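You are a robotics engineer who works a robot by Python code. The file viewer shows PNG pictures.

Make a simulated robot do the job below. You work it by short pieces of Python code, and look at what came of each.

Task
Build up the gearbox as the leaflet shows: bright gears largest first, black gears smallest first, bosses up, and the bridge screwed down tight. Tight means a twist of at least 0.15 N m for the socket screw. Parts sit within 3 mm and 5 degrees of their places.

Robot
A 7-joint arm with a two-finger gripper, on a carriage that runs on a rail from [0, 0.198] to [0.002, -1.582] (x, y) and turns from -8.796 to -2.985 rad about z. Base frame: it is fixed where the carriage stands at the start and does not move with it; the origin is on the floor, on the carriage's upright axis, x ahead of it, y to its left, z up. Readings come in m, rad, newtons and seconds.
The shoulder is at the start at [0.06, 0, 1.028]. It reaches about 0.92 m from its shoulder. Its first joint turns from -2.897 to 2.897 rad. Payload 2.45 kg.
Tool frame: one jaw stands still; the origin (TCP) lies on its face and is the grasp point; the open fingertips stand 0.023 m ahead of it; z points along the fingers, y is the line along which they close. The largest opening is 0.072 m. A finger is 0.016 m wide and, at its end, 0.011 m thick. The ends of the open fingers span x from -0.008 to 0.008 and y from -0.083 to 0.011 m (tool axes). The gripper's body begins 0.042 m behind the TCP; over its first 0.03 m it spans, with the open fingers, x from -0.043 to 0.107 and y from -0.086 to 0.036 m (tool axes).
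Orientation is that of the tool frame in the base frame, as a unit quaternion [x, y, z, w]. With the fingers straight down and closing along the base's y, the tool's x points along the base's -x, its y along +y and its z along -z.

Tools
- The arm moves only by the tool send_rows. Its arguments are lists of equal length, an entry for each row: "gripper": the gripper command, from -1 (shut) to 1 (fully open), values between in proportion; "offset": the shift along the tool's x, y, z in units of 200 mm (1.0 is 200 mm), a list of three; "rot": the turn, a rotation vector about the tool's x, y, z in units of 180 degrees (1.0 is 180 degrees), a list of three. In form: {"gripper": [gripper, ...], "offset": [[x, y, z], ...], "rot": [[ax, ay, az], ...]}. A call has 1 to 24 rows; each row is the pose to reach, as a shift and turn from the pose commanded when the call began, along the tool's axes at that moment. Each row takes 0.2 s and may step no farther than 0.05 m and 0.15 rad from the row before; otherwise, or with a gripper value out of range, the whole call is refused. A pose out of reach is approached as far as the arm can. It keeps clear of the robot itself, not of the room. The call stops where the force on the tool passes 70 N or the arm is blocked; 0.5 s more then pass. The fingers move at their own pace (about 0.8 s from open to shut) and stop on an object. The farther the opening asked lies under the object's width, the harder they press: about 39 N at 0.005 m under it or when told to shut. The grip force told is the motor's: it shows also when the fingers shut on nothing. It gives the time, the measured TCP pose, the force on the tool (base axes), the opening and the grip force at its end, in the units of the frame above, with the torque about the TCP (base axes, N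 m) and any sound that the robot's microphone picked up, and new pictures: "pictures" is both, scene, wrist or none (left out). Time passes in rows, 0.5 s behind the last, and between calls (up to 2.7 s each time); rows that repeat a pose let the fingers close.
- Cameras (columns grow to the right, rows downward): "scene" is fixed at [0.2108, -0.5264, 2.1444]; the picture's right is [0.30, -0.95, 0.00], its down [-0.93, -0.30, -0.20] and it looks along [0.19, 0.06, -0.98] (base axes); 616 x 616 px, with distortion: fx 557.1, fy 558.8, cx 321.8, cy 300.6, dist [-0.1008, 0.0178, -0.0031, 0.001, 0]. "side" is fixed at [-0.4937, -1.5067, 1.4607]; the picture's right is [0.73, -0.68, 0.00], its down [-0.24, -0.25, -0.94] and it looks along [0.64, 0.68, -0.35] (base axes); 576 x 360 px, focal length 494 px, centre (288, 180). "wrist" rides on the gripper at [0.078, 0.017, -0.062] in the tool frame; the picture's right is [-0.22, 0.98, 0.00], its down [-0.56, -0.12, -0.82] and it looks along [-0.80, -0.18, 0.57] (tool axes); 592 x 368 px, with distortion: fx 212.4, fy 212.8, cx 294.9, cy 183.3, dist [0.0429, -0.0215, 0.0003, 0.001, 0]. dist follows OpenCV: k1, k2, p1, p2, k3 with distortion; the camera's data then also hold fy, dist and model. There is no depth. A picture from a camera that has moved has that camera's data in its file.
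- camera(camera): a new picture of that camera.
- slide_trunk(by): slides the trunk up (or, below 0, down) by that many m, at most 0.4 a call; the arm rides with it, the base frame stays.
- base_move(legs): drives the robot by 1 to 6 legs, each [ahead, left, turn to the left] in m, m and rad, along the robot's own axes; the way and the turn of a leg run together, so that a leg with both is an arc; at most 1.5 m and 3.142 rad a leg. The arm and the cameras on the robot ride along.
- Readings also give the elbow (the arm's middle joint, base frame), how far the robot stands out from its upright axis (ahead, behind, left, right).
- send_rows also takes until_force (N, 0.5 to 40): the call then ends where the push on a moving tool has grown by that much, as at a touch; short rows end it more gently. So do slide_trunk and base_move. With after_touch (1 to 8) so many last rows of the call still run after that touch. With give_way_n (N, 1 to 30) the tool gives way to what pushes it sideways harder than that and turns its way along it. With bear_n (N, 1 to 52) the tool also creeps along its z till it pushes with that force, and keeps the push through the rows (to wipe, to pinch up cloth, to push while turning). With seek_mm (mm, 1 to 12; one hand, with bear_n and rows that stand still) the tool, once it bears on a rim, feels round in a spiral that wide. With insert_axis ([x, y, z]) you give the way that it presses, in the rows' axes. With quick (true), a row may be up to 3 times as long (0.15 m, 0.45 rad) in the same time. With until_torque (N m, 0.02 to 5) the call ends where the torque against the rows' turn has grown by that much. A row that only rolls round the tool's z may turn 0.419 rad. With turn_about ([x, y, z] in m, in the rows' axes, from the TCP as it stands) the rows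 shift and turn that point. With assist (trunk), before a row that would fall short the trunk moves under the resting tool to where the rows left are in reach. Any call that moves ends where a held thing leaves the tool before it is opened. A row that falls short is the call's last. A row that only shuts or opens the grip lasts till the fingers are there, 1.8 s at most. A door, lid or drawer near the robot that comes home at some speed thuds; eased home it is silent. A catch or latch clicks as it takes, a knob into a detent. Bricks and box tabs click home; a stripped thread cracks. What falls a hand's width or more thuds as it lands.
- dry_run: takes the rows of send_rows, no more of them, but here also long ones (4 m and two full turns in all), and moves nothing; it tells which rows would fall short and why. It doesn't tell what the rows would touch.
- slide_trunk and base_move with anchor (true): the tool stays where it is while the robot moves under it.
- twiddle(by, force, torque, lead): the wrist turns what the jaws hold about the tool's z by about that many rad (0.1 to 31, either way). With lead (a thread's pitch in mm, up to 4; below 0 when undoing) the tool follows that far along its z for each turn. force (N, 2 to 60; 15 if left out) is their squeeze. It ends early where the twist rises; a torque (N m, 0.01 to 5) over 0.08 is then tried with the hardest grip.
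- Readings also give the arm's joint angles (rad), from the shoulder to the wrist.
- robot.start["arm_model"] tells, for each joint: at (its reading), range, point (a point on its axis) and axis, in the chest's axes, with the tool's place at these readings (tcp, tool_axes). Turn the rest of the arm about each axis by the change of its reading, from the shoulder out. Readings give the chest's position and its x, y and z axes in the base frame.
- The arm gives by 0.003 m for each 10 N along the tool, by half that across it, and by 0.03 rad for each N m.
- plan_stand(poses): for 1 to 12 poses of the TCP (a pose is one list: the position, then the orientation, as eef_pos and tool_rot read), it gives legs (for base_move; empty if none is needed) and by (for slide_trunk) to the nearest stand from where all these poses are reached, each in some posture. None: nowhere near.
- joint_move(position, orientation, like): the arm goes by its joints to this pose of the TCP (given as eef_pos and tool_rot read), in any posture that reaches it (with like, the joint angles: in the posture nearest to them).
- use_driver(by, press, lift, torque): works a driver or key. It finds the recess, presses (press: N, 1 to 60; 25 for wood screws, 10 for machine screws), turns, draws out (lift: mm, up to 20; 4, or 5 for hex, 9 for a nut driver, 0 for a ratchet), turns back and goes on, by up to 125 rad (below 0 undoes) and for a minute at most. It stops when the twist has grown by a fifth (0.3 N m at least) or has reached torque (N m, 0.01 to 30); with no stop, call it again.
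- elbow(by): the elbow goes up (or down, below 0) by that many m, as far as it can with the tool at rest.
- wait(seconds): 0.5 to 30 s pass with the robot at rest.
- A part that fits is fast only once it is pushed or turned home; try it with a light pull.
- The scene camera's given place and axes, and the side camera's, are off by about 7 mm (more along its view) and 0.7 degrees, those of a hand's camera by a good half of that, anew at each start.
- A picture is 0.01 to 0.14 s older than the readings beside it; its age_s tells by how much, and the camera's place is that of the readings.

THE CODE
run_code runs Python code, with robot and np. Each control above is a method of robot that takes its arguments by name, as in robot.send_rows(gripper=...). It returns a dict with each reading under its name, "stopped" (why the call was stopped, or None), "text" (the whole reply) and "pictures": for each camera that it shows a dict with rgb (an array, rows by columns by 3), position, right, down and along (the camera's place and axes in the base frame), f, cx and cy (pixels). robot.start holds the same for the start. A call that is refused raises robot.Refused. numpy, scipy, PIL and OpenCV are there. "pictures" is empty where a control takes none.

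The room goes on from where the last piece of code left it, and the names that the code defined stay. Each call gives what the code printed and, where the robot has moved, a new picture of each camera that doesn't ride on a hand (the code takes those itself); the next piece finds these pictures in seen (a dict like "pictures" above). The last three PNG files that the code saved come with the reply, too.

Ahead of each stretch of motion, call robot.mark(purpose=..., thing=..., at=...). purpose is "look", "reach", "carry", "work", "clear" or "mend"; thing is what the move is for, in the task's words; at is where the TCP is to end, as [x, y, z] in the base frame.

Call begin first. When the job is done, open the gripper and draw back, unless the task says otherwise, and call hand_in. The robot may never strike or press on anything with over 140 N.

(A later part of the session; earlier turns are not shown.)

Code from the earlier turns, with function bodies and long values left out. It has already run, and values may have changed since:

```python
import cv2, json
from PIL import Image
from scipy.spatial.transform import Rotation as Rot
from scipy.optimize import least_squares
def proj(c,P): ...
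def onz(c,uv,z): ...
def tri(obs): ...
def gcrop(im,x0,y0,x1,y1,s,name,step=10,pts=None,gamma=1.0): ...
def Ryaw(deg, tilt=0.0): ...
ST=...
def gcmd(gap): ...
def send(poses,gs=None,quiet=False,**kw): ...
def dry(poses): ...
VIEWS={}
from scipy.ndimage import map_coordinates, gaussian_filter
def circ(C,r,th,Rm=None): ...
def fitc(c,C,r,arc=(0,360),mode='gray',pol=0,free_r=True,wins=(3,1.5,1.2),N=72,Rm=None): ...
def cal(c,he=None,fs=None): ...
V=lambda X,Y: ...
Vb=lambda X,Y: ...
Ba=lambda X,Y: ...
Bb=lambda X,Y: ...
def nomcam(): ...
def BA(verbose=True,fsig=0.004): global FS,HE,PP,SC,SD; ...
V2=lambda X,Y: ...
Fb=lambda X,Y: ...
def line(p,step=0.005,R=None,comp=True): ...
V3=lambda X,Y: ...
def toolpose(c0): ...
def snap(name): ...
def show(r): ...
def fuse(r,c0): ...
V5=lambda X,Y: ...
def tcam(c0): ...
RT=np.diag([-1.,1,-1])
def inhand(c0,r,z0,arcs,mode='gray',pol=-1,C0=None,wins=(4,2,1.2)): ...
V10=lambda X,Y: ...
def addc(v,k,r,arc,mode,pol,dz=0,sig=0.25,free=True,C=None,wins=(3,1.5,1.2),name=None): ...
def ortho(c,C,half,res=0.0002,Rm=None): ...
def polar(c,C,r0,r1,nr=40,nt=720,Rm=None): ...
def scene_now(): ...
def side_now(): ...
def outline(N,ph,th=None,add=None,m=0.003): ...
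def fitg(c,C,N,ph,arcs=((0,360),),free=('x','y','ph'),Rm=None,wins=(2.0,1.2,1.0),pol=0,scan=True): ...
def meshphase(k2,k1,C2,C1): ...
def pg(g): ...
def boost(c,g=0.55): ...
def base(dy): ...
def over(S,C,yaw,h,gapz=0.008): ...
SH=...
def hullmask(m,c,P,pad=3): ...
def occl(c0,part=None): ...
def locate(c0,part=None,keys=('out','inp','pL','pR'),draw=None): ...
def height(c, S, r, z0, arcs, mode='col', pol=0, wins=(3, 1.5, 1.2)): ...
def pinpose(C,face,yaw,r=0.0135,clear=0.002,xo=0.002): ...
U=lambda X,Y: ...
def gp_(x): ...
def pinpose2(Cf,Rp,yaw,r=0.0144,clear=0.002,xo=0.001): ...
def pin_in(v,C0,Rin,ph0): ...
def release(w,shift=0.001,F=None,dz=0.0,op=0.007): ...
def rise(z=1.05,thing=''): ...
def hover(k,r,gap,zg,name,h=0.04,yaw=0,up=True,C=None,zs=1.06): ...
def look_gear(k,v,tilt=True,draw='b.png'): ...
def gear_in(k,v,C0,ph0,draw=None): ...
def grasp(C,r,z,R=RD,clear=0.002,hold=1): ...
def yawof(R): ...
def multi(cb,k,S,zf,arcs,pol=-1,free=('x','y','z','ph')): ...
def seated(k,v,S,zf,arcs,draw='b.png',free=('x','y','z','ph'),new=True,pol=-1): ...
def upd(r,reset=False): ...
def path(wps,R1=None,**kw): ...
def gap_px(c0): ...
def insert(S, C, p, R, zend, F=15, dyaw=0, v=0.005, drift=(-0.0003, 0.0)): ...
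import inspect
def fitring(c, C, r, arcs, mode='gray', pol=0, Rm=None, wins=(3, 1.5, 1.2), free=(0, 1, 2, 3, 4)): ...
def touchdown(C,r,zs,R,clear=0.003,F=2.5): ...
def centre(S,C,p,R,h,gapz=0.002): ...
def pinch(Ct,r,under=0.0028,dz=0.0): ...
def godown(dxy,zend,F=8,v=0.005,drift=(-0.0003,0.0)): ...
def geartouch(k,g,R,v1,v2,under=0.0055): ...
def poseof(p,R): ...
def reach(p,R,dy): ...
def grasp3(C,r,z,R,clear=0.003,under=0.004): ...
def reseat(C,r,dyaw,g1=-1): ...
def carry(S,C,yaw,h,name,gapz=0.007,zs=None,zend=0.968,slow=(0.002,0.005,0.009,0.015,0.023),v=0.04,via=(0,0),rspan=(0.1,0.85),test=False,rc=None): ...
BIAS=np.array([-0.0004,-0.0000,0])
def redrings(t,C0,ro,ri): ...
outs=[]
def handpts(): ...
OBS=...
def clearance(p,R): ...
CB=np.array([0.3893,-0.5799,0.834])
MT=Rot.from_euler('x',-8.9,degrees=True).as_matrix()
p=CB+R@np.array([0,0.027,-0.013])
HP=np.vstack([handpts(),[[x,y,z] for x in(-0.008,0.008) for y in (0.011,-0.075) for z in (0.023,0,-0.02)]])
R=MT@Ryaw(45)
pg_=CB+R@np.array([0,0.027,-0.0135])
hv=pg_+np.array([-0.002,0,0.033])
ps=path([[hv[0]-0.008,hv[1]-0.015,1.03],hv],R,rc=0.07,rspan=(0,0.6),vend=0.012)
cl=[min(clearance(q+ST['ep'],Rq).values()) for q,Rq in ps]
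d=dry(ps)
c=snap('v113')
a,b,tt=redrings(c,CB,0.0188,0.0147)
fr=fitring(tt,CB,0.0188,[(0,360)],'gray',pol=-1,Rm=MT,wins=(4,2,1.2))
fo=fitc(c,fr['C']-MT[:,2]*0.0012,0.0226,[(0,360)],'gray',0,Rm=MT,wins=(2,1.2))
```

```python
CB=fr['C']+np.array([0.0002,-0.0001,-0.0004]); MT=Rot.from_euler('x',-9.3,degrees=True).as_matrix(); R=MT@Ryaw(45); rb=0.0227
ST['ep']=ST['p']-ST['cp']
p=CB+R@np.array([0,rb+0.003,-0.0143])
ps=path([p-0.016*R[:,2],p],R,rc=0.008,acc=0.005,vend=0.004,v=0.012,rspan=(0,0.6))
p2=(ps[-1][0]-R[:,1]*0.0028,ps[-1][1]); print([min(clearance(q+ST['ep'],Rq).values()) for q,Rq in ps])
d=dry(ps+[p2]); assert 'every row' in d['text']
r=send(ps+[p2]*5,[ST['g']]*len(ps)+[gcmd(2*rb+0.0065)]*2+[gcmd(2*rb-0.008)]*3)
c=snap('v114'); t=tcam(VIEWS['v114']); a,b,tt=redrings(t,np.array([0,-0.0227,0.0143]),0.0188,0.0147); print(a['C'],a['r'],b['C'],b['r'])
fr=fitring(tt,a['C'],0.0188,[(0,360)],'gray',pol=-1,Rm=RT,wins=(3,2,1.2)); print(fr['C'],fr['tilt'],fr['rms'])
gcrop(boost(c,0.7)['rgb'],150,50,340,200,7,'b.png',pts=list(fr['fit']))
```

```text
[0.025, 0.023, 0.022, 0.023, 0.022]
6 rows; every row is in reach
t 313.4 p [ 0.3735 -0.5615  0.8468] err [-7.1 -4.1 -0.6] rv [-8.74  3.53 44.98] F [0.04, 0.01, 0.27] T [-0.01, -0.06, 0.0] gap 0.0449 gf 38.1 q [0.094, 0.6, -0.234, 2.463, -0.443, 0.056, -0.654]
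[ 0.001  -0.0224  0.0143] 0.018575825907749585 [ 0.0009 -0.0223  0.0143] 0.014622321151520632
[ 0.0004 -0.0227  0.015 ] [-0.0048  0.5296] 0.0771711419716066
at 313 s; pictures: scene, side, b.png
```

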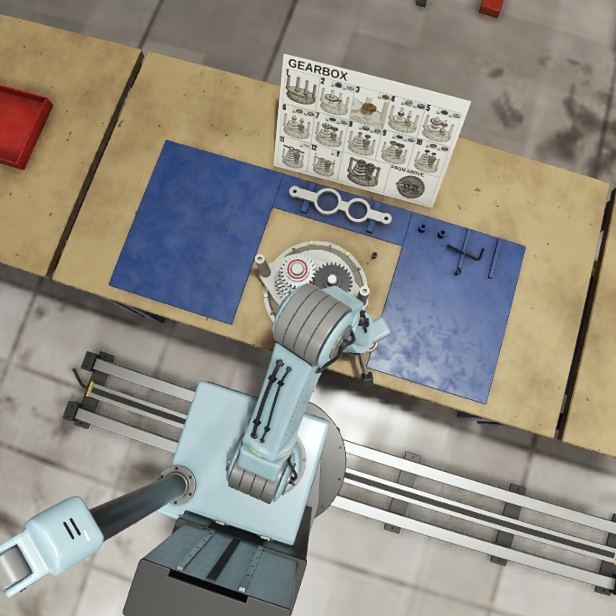

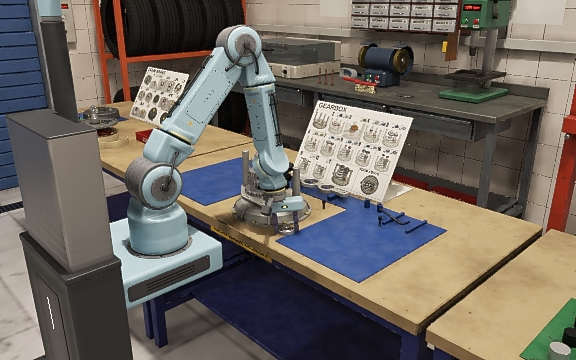

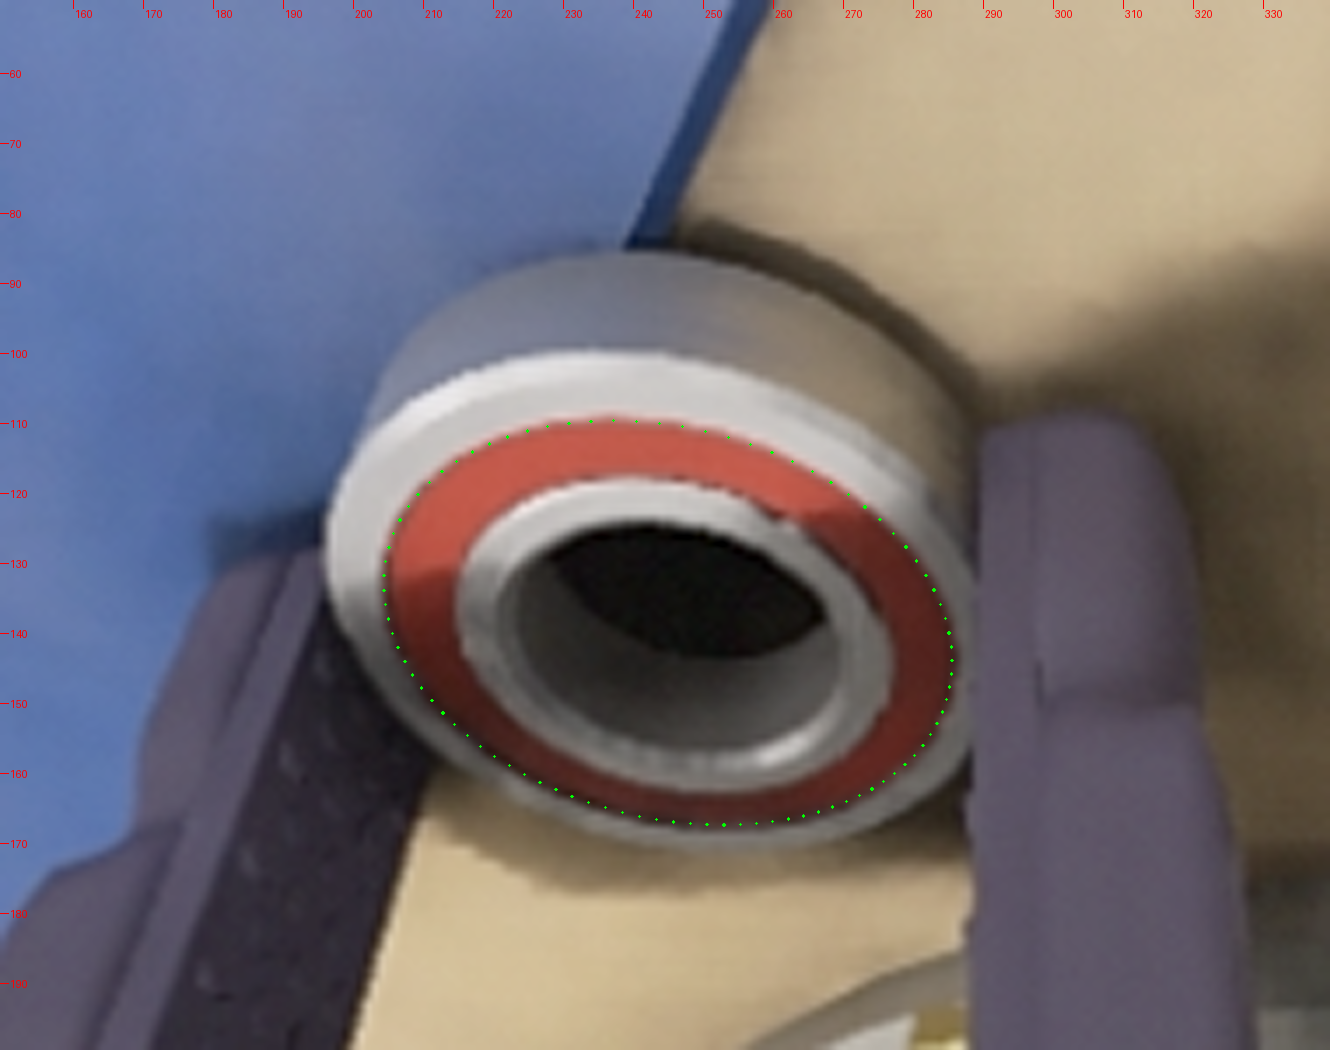

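```python
CW=np.array([0.0004,-0.0227,0.0149])
ST['ep']=np.array([-0.0075,-0.004,0.0003])
kw=dict(gapz=0.006,zend=1.015,v=0.036,via=(-0.008,-0.008),rspan=(0.15,0.85))
HPf=HP.copy(); HP=np.vstack([handpts(),[[x,y,z] for x in(-0.008,0.008) for y in (0.011,-0.058) for z in (0.023,0,-0.02)],circ(CW+[0,0,0.012],0.023,np.linspace(0,6.28,12))])
ps=carry(SH['inp']+BIAS,CW,10,0.012,'small bearing',test=True,**kw)
cl=[min(clearance(q+ST['ep'],Rq).values()) for q,Rq in ps]; print(cl); assert min(cl[:-3])>0.012
r=carry(SH['inp']+BIAS,CW,10,0.012,'small bearing',**kw); assert not r['stopped']
c=snap('v115'); t=tcam(VIEWS['v115']); a,b,tt=redrings(t,CW,0.0188,0.0147)
fr=fitring(tt,a['C'],0.0188,[(0,360)],'gray',pol=-1,Rm=RT,wins=(3,2,1.2)); print(fr['C'],fr['tilt'],fr['rms'])
p,R,cc=locate(VIEWS['v115'],[(CW,0.024,0,0.012)],draw='a.png'); print(p+R@CW-SH['inp'])
```

```text
18 rows; every row is in reach
[0.023, 0.023, 0.023, 0.024, 0.025, 0.025, 0.027, 0.032, 0.044, 0.07, 0.072, 0.057, 0.04, 0.02, 0.017, 0.016, 0.009, 0.005]
18 rows; every row is in reach
t 317.3 p [ 0.4666 -0.4381  1.0395] err [-8.4 -2.6  0.4] rv [-0.15  0.04 10.06] F [0.1, -0.8, -1.9] T [0.0, 0.01, 0.03] gap 0.0449 gf 38.1 q [0.054, 0.258, 0.07, 2.054, -0.29, 0.97, -0.393]
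[ 0.0003 -0.0227  0.0149] [0.0927 0.1765] 0.07153753819815437
locate: shift mm [-0.24 -0.54  0.88] rot [-0.17  0.12  0.07] [('out', 74), ('out', 42), ('pL', 90), ('pR', 90)] med px 0.24
[-0.0015  0.0008  0.0191]
at 317 s; pictures: scene, side, a.png
```

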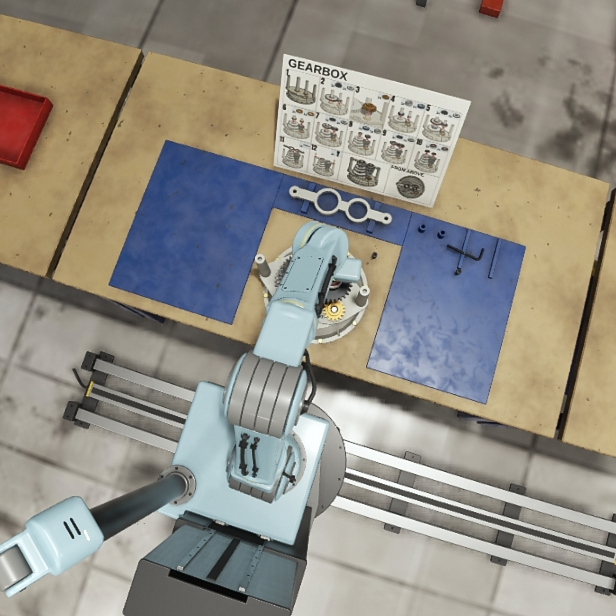

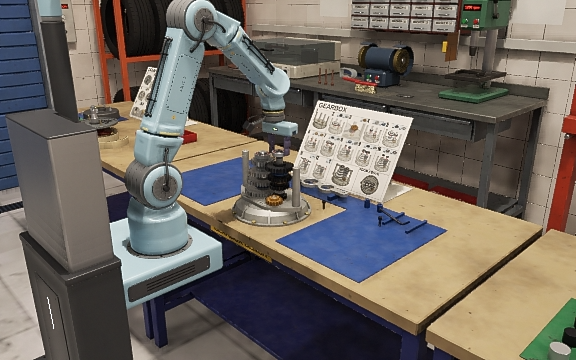

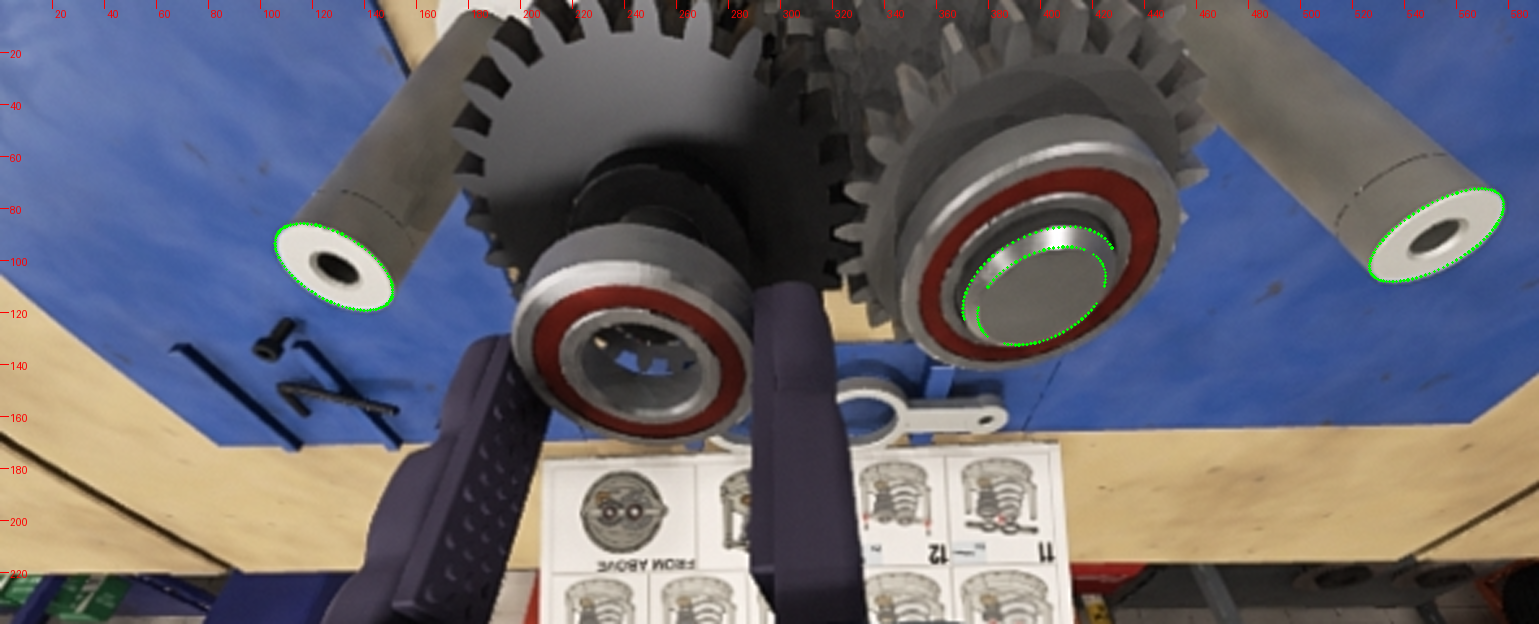

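```python
ST['ep']=p-ST['cp']
r=insert(SH['inp'],CW,p,R,1.0143,F=12,drift=(-0.0005,0))
c=snap('v116'); print(ST['p']+ST['R']@CW)
gcrop(boost(c,0.7)['rgb'],120,0,450,200,4.5,'a.png')
```

```text
correction [ 1.1468 -0.787 ]
t 319.7 p [ 0.4669 -0.4383  1.0164] err [-8.7 -3.1  1.3] rv [-0.13  0.11  9.91] F [-2.9, 1.4, 0.6] T [-0.02, 0.04, -0.06] gap 0.0449 gf 37.8 q [0.052, 0.298, 0.068, 2.08, -0.267, 0.895, -0.365]
   > stopped in row 8: the force on the tool changed by as much as was asked; the commanded pose now lies on the row's line, as far along as the tool got
[ 0.4704 -0.4608  1.0016]
at 320 s; pictures: scene, side, a.png
```

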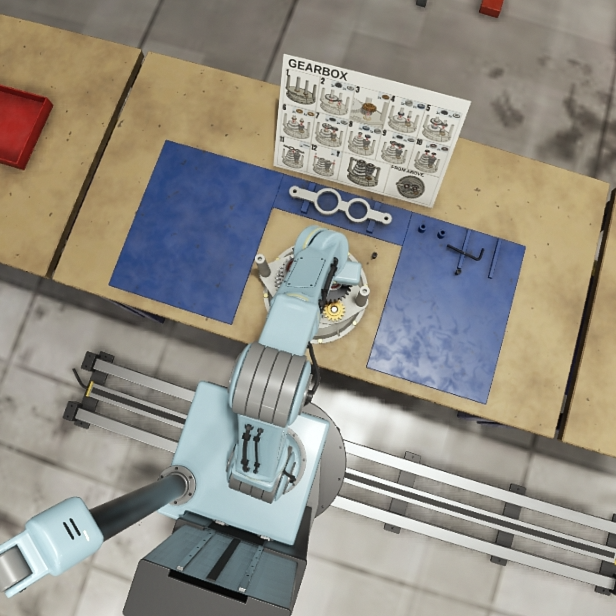

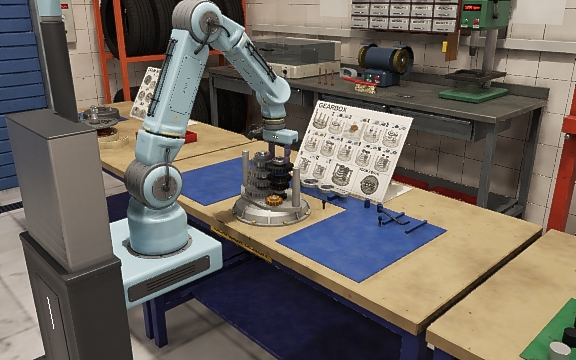

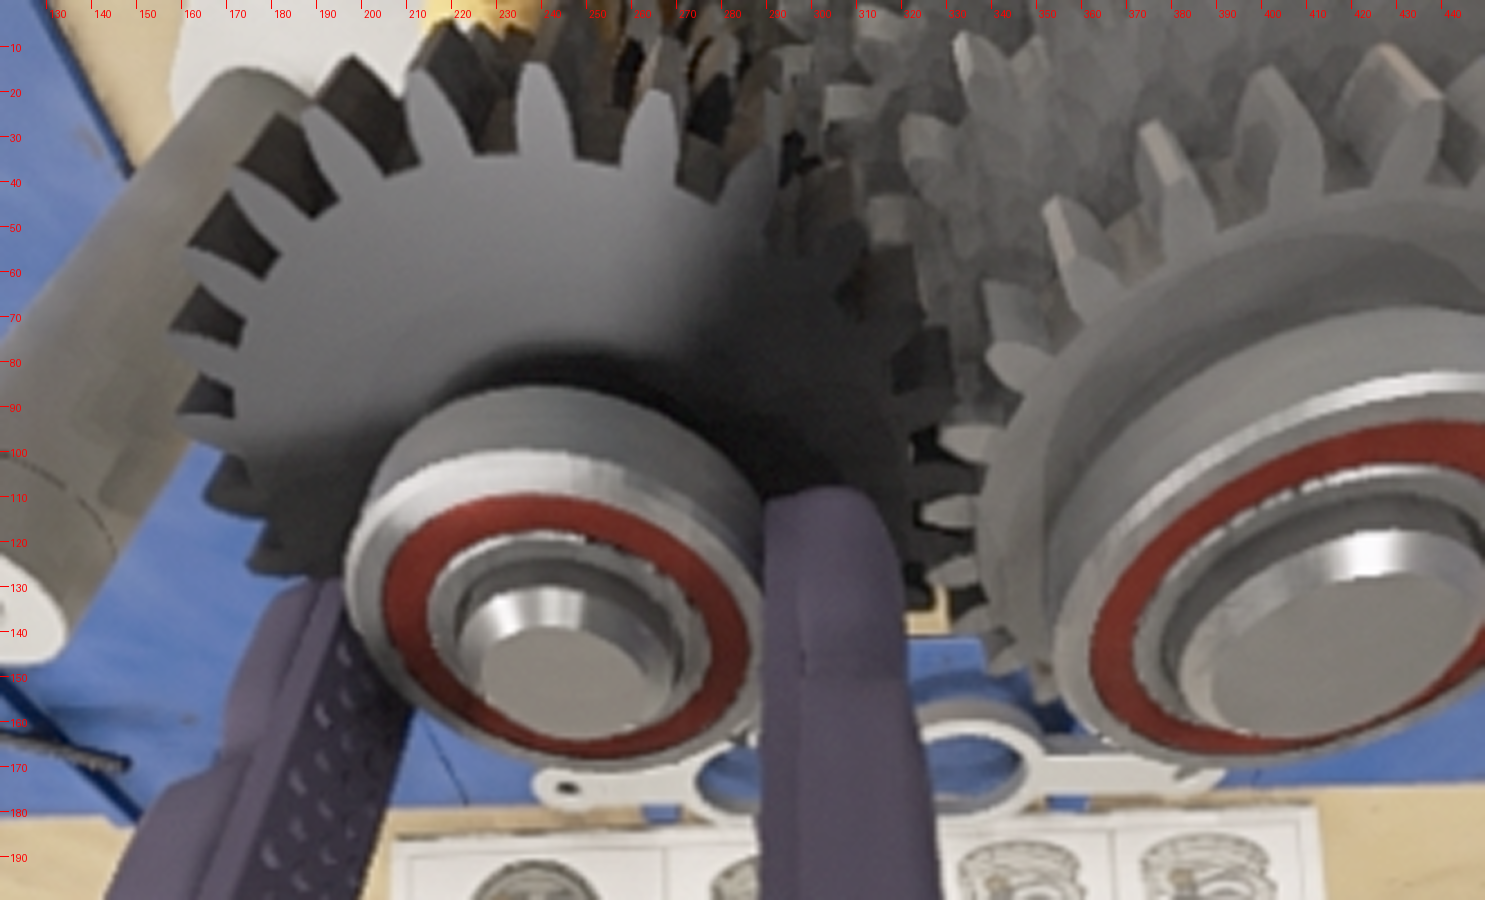

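```python
robot.mark(purpose='clear',thing='small bearing',at=[float(x) for x in ST['p']])
r=release(0.046,shift=0.0014,dz=0.0003)
c=snap('v117'); a,b,tt=redrings(c,np.array([*SH['inp'][:2],1.001]),0.0188,0.0147); print(a['C'],a['r'])
sc=scene_now(); Cc=np.array([0.694,-0.4166,0.8497])
rows=[ortho(sc,Cc,0.15,0.0002)[500:1000]]+[ortho(cal(VIEWS[v]),Cc,0.15,0.0002)[500:1000] for v in ('v48','v73')]
Image.fromarray(np.vstack(rows)).save('a.png')
c=cal(VIEWS['v48']); gcrop(c['rgb'],0,100,240,240,6,'b.png')
sd=side_now(); u=proj(sd,Cc)[0]; gcrop(sd['rgb'],u[0]-45,u[1]-25,u[0]+75,u[1]+45,12,'c.png')
```

```text
t 321.0 p [ 0.4677 -0.4382  1.0164] err [-7.1 -4.7  1. ] rv [-0.08  0.22 10.01] F [0.6, 0.9, -1.9] T [0.03, 0.03, -0.01] gap 0.0529 gf 0.1 q [0.054, 0.3, 0.07, 2.08, -0.267, 0.897, -0.372]
[ 0.471  -0.4614  1.001 ] 0.018958558056110193
at 321 s; pictures: scene, side, a.png, b.png, c.png
```

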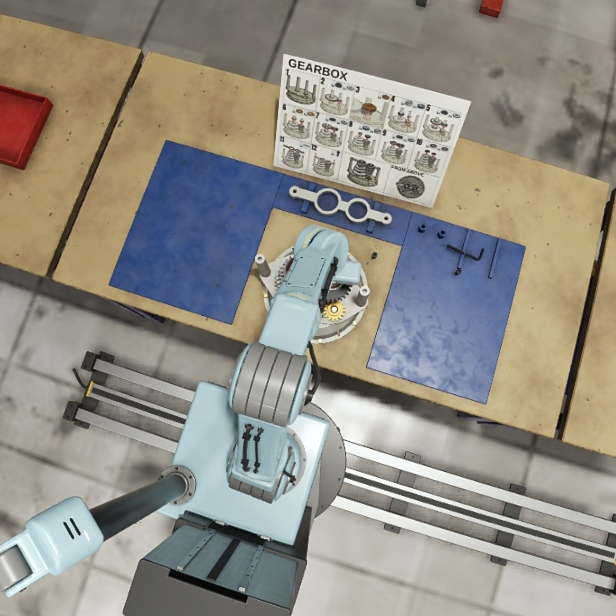

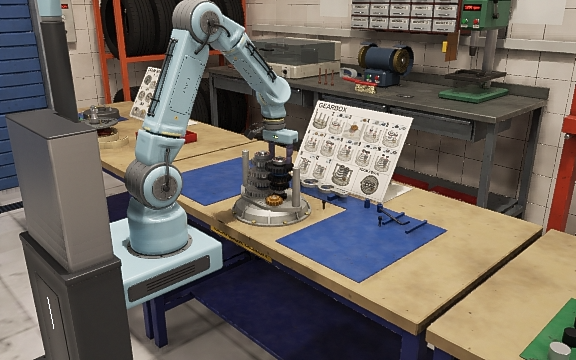

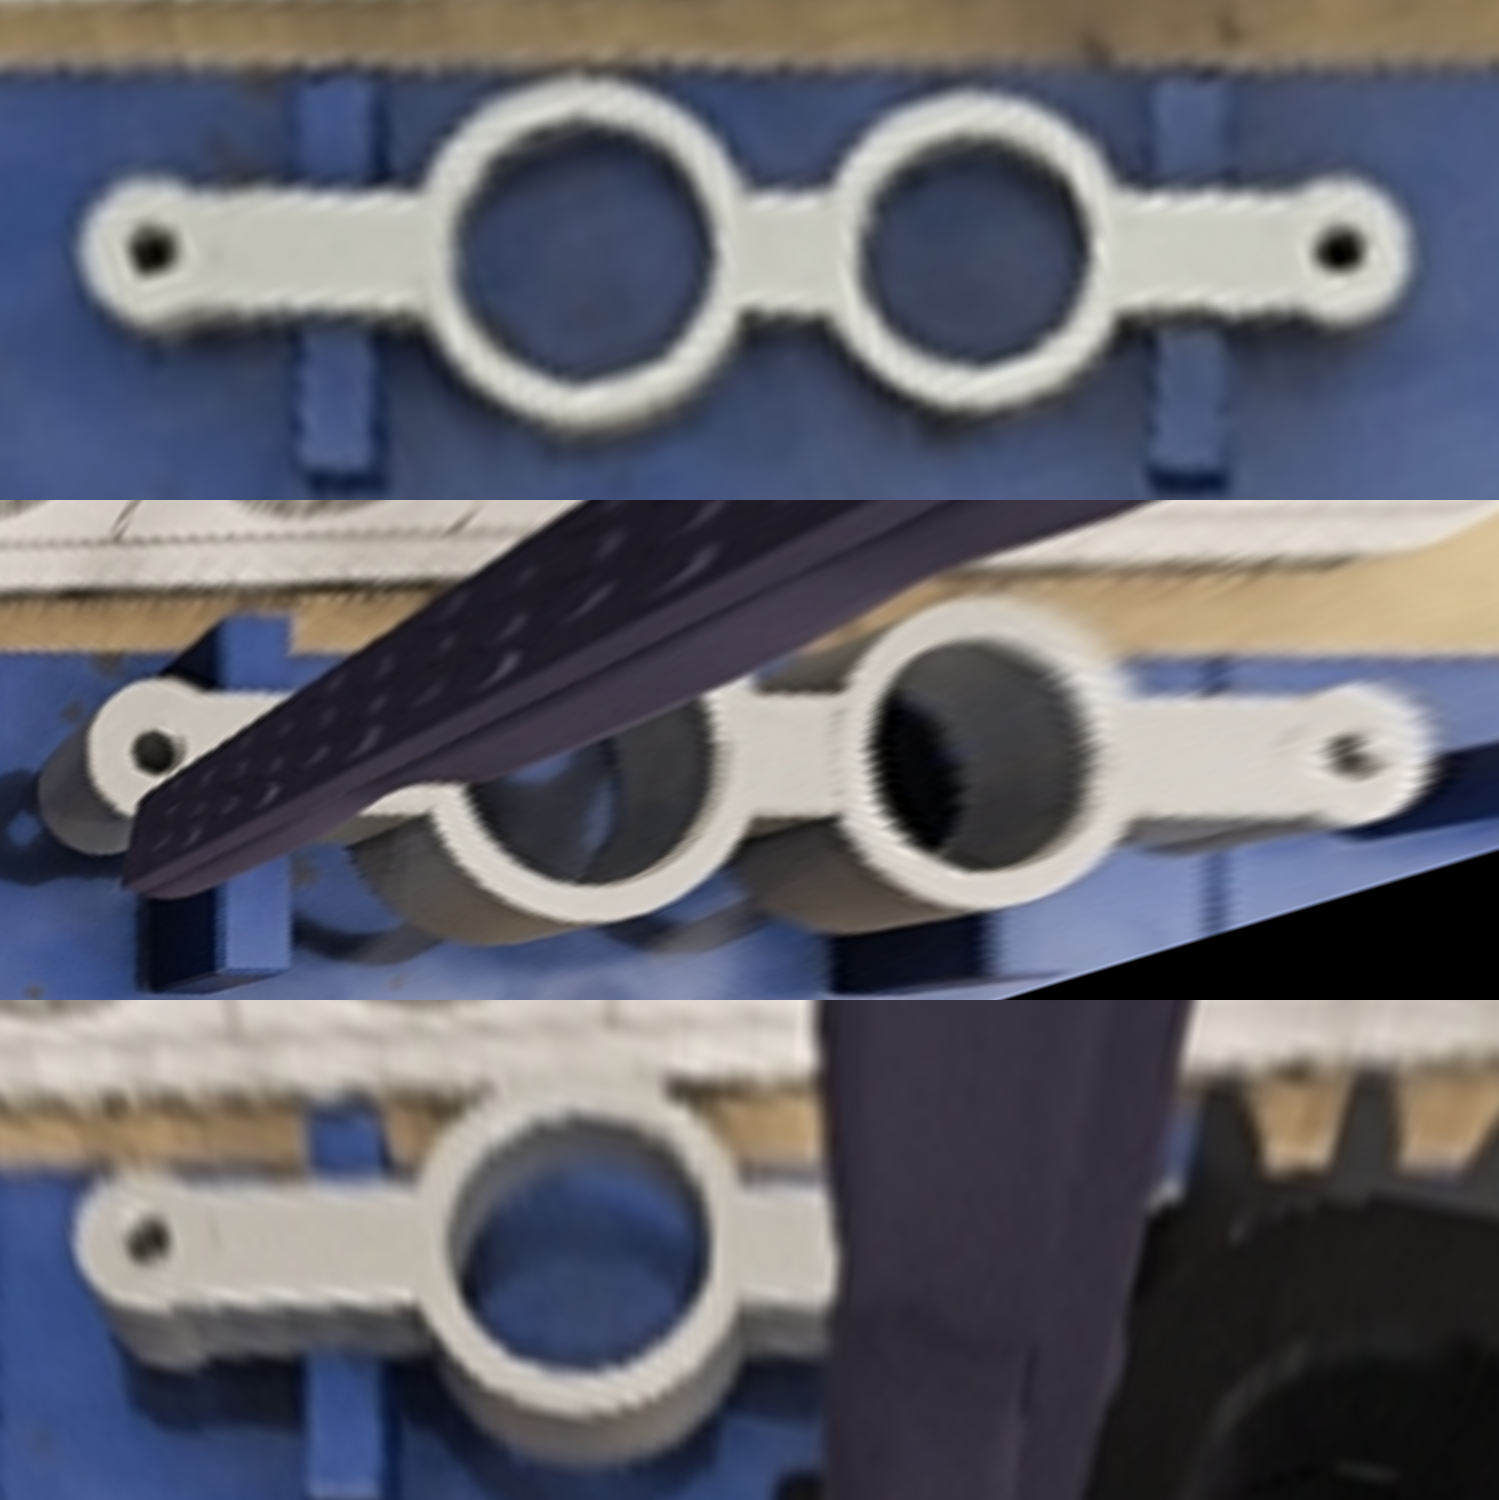

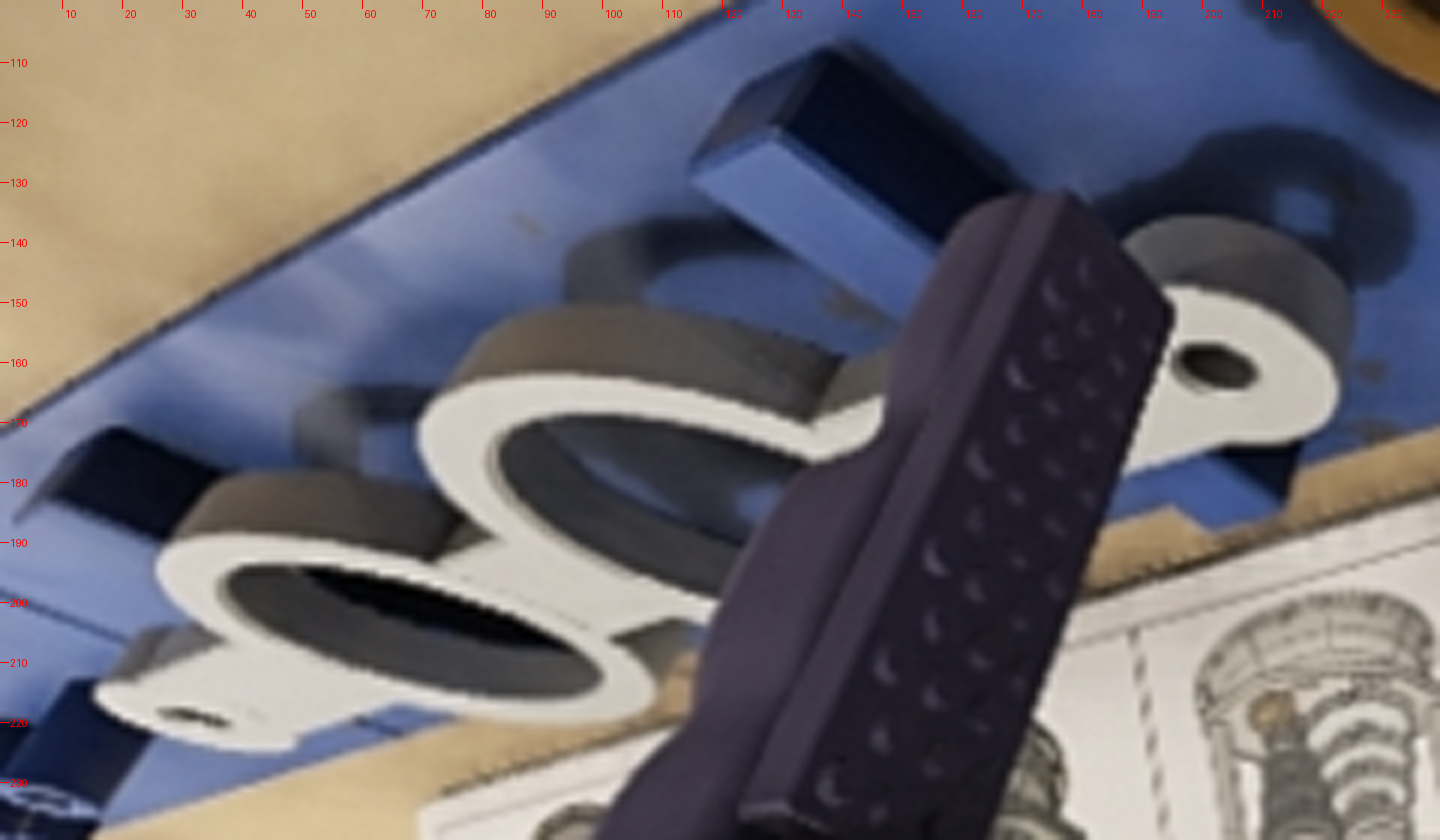

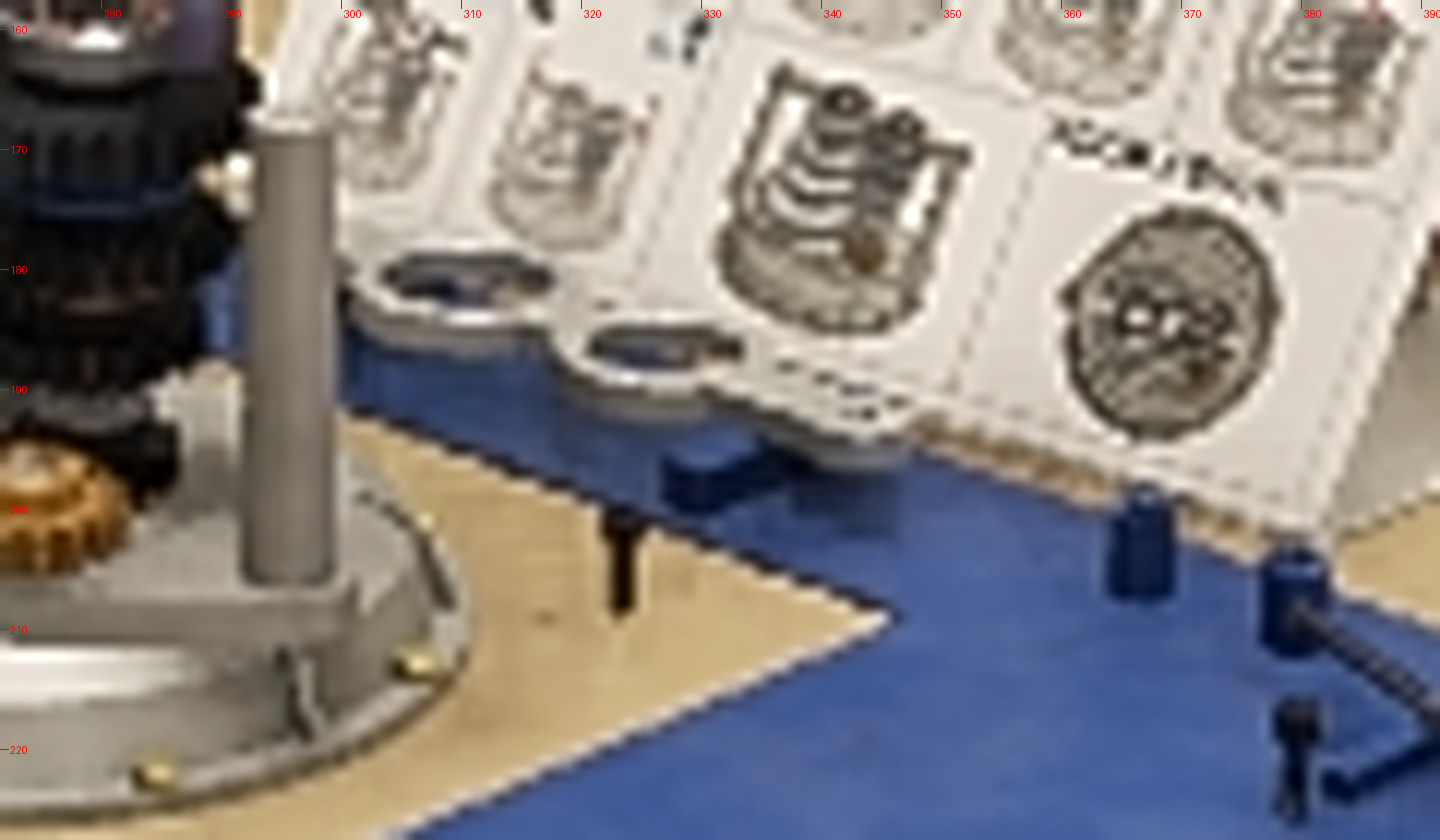

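```python
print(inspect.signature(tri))
def ray(c,u):
    P=onz(c,u,0.0).ravel(); d=P-c['position']; return c['position'],d/np.linalg.norm(d)
def tri2(obs):
    A=np.zeros((3,3)); b=np.zeros(3)
    for c,u in obs:
        o,d=ray(c,u); M=np.eye(3)-np.outer(d,d); A+=M; b+=M@o
    return np.linalg.solve(A,b)
TL=tri2([(sc,[283.8,53.8]),(sd,[318.3,100])]); TR=tri2([(sc,[470.3,101]),(sd,[413,117.5])]); print(TL,TR)
foot=np.array([0.760,-0.43,0.82]); nL=np.cross(TR-TL,(TL+TR)/2-foot); nL/=np.linalg.norm(nL); nL*=-np.sign(nL[0]); print(nL)
HP=np.vstack([handpts(),[[x,y,z] for x in(-0.008,0.008) for y in (0.011,-0.065) for z in (0.023,0,-0.02)]])
leaf=lambda p,R:round(float(((p+HP@R.T-foot)@nL).min()),3)
WB=np.array([0.694,-0.4243,0.8497]); R=Ryaw(90); pg_=WB+R@np.array([0,0.019,-0.012]); hv=pg_+[0,0,0.032]
print(leaf(pg_+[0.007,0,0],R),leaf(hv,R))
ST['ep']=ST['p']-ST['cp']+np.array([0.002,0,0]); p=ST['p']
ps=path([[p[0]+0.002,p[1],1.07],[0.60,-0.43,1.04],[hv[0],hv[1],hv[2]+0.06],hv],R,rc=[0.025,0.05,0.05],rspan=(0.13,0.86),vend=0.012,w=0.14)
print([min(clearance(q+ST['ep'],Rq).values()) for q,Rq in ps]); print([leaf(q+ST['ep'],Rq) for q,Rq in ps]); d=dry(ps)
print([np.round(q+ST['ep'],3).tolist()+[round(yawof(Rq))] for q,Rq in ps[:6]])
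```

```text
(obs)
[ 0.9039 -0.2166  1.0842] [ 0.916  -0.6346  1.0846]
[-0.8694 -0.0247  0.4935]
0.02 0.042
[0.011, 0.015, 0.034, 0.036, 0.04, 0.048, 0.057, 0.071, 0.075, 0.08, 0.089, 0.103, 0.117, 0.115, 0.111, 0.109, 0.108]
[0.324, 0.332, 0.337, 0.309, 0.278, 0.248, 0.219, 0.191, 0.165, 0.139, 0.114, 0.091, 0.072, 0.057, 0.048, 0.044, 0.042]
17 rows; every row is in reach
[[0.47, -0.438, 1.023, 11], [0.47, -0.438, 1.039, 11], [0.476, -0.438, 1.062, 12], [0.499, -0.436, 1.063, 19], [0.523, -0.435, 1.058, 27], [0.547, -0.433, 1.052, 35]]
at 321 s; pictures: scene, side
```

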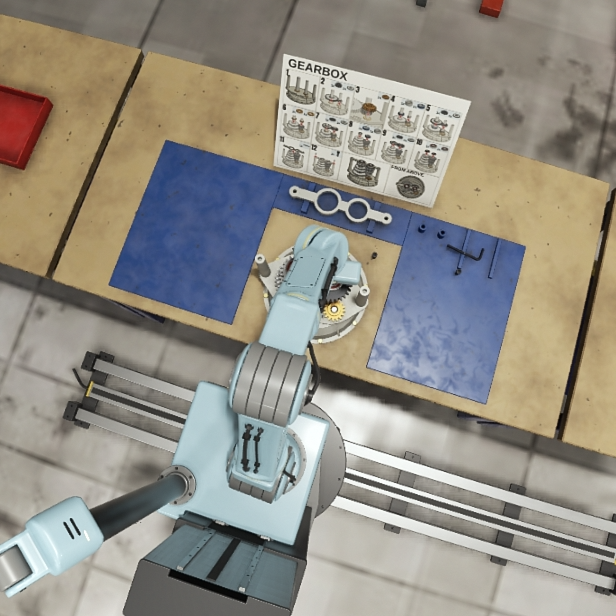

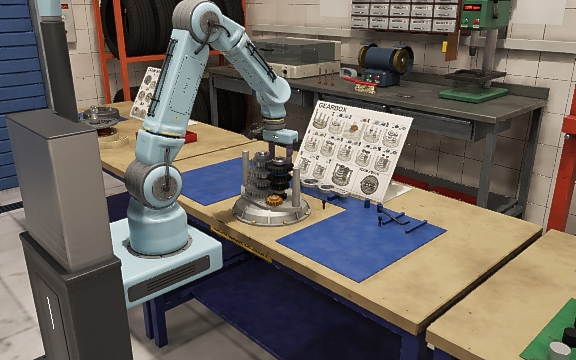

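```python
robot.mark(purpose='reach',thing='bridge',at=[0.682,-0.4243,0.862])
r=send(ps,[ST['g']]*3+[gcmd(0.038)]*(len(ps)-3))
c=snap('v118')
Image.fromarray(cv2.resize(c['rgb'],None,fx=2.5,fy=2.5,interpolation=cv2.INTER_CUBIC)).save('a.png')
Image.fromarray(ortho(c,np.array([0.694,-0.4166,0.8497]),0.15,0.0002)[500:1000]).save('b.png')
```

```text
t 324.6 p [ 0.6739 -0.4255  0.8954] err [-6.1 -5.9  2.7] rv [-0.11 -0.08 90.01] F [-0.5, 0.4, 0.1] T [0.01, 0.02, -0.02] gap 0.038 gf 0.0 q [0.157, 0.909, 0.314, 1.381, -0.599, 1.049, -1.607]
at 325 s; pictures: scene, side, a.png, b.png
```

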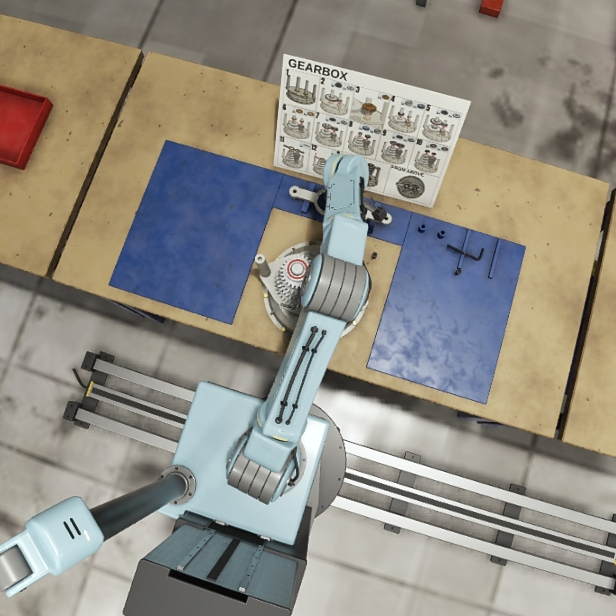

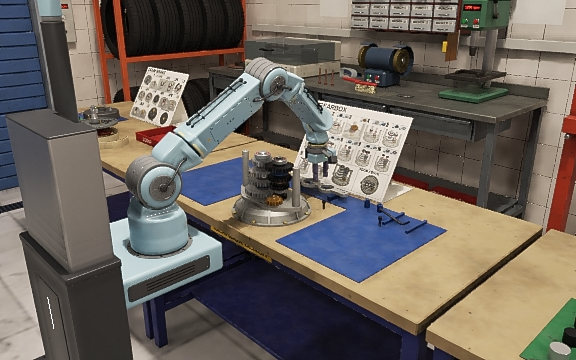

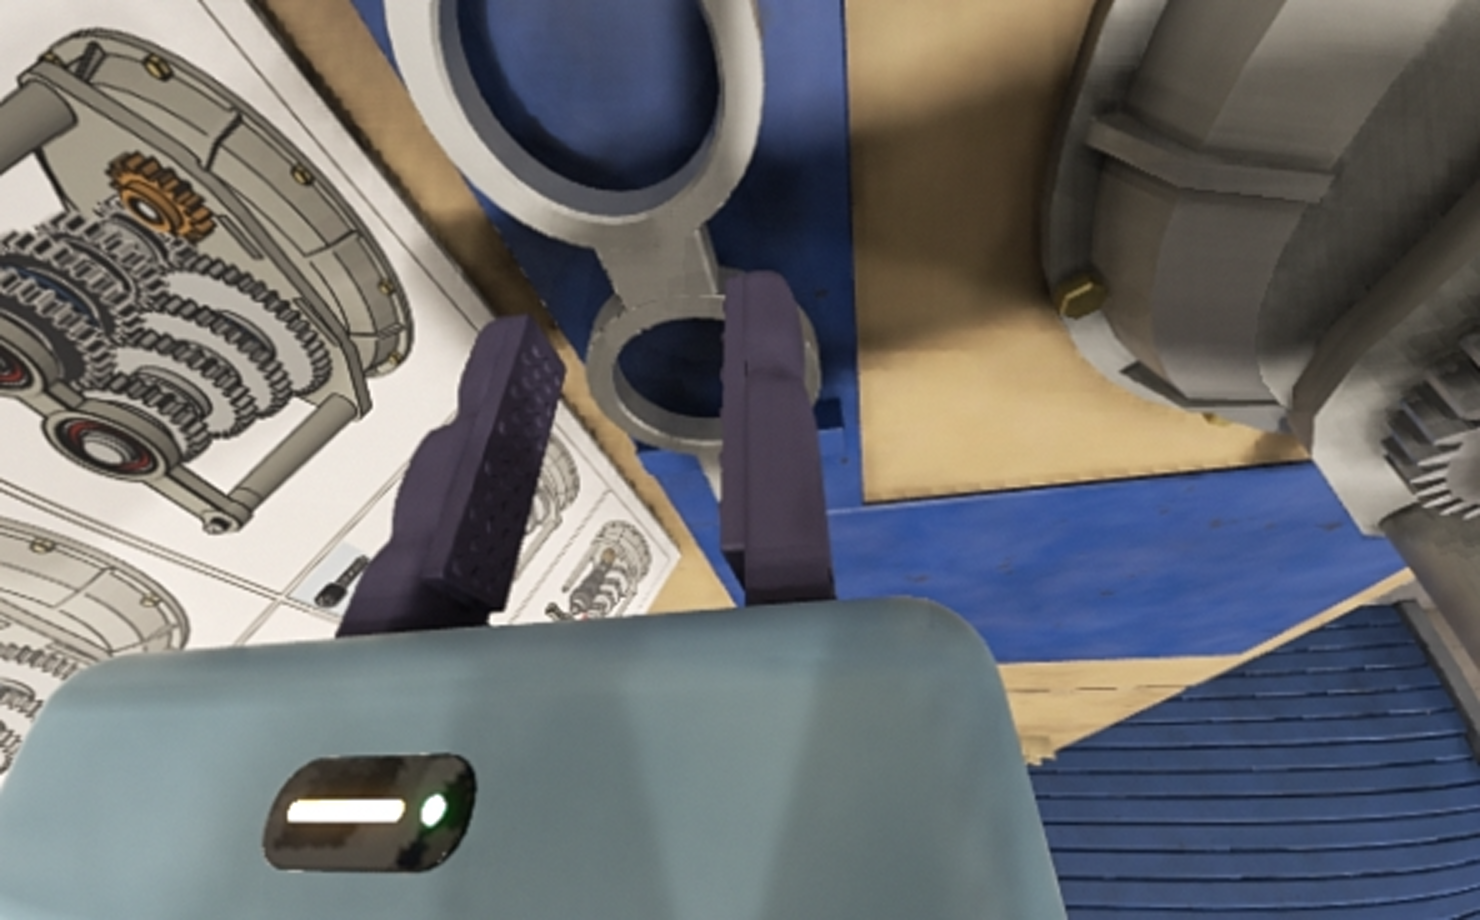

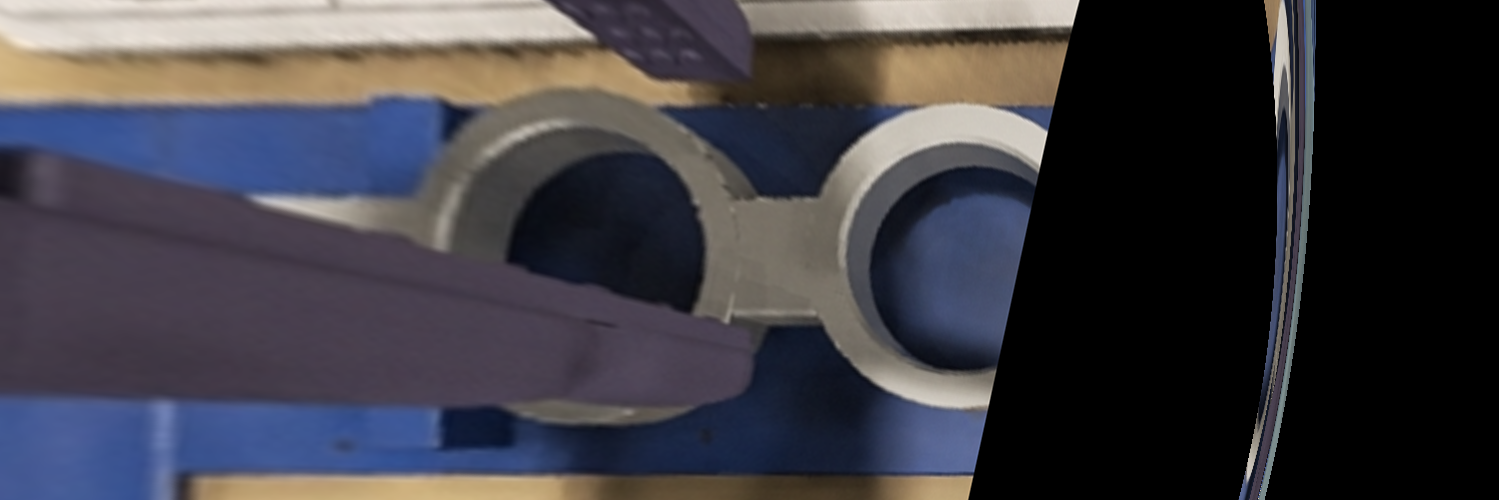

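```python
BD=dict(ro_s=0.0305,ro_b=0.0335,ri_s=0.0232,ri_b=0.0262,w=0.0118,th=0.012,ch=0.001)
SP=0.0782
def bmodel(D):
    # bridge frame: origin midway between the ring centres on the top face, +y toward the big ring, +x away from the robot, +z up
    E=[]
    def arc(name,cy,r,z,a0,a1,st=3.):
        a=np.radians(np.arange(a0,a1,st)); E.append((name,np.c_[r*np.cos(a),cy+r*np.sin(a),np.full(len(a),z)],np.c_[-np.sin(a),np.cos(a),0*a]))
    arc('so1',-SP/2,D['ro_s'],0,-40,62); arc('so2',-SP/2,D['ro_s'],0,118,220)
    arc('bo1',SP/2,D['ro_b'],0,-35,62); arc('bo2',SP/2,D['ro_b'],0,118,200)
    arc('sib',-SP/2,D['ri_s'],-D['th']+D['ch'],10,130); arc('bib',SP/2,D['ri_b'],-D['th']+D['ch'],30,120)
    arc('bit',SP/2,D['ri_b']+D['ch']*0.5,-D['ch']*0.5,225,330)
    for s in (1,-1):
        y=np.linspace(-0.009,0.006,12); E.append(('w%d'%s,np.c_[np.full(12,s*D['w']),y,0*y],np.tile([0,1.,0],(12,1))))
    y=np.linspace(0.076,0.11,16); E.append(('arm',np.c_[np.full(16,D['w']),y,0*y],np.tile([0,1.,0],(16,1))))
    return E
def fitb(c,c0,P0,M0,free,dfree=(),wins=(4,2,1.2,1),skip=(),draw=None,box=(130,0,360,220)):
    from scipy.ndimage import spline_filter
    im=boost(c,0.7)['rgb'].astype(float); cf=[spline_filter(im[...,k],3) for k in range(3)]
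    samp=lambda X,Y:np.stack([map_coordinates(cf[k],[Y,X],order=3,prefilter=False,mode='nearest') for k in range(3)],-1)
    m=cv2.dilate(occl(c0),np.ones((3,3),np.uint8)); x=np.zeros(6); D=dict(BD); free=list(free); dfree=list(dfree)
    def pts(x,D):
        E=[e for e in bmodel(D) if e[0] not in skip]; M=M0@Rot.from_rotvec(x[3:]/0.04).as_matrix()
        return P0+M0@x[:3]+np.vstack([e[1] for e in E])@M.T,np.vstack([e[2] for e in E])@M.T,M
    for win in wins:
        P,T,M=pts(x,D); p=proj(c,P); t=proj(c,P+T*1e-4)-p; t/=np.linalg.norm(t,axis=1,keepdims=True); n=np.c_[t[:,1],-t[:,0]]
        s=np.arange(-win-0.5,win+0.51,0.125); V=samp(p[:,None,0]+n[:,None,0]*s,p[:,None,1]+n[:,None,1]*s); g=np.linalg.norm(V[:,8:]-V[:,:-8],axis=-1); k=g.argmax(1); ss=s[4:-4]
        ij=np.clip(np.round(p).astype(int),0,[591,367]); ok=(k>0)&(k<len(ss)-1)&(g.max(1)>8)&(m[ij[:,1],ij[:,0]]==0)&(p[:,1]>4)&(p[:,0]>4); e=p+n*ss[k][:,None]
        def f(y):
            xx=x.copy(); xx[free]=y[:len(free)]; DD=dict(D); DD.update(zip(dfree,y[len(free):])); return ((proj(c,pts(xx,DD)[0])-e)*n).sum(1)[ok]
        so=least_squares(f,np.r_[x[free],[D[k] for k in dfree]],x_scale=1e-3,loss='cauchy',f_scale=0.3); x[free]=so.x[:len(free)]; D.update(zip(dfree,so.x[len(free):]))
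    P,T,M=pts(x,D)
    if draw: gcrop(im.astype(np.uint8),*box,6,draw,pts=proj(c,P)[ok])
    return dict(P=P0+M0@x[:3],M=M,rv=np.degrees(x[3:]/0.04).round(2),D={k:round(D[k],5) for k in dfree},rms=round(float(np.median(np.abs(so.fun))),2),n=int(ok.sum()))
fb=fitb(c,VIEWS['v118'],np.array([0.6928,-0.4208,0.8497]),np.eye(3),(0,1,2,5),('ro_s','ro_b','w'),skip=('sib','bib','bit')); print({k:v for k,v in fb.items() if k!='M'})
BD.update(fb['D'])
fb=fitb(c,VIEWS['v118'],fb['P'],fb['M'],(0,1,2,5),('ro_s','ro_b','w','ri_s','ri_b','th'),draw='a.png'); print({k:v for k,v in fb.items() if k!='M'}, np.degrees(Rot.from_matrix(fb['M']).as_rotvec()))
```

```text
{'P': array([ 0.693 , -0.4188,  0.8483]), 'rv': array([0.  , 0.  , 0.38]), 'D': {'ro_s': np.float64(0.03089), 'ro_b': np.float64(0.03461), 'w': np.float64(0.01198)}, 'rms': 0.13, 'n': 102}
{'P': array([ 0.693 , -0.4189,  0.8485]), 'rv': array([ 0.  ,  0.  , -0.24]), 'D': {'ro_s': np.float64(0.03084), 'ro_b': np.float64(0.03426), 'w': np.float64(0.01199), 'ri_s': np.float64(0.02308), 'ri_b': np.float64(0.02618), 'th': np.float64(0.01132)}, 'rms': 0.13, 'n': 182} [0.    0.    0.143]
at 325 s; pictures: a.png
```

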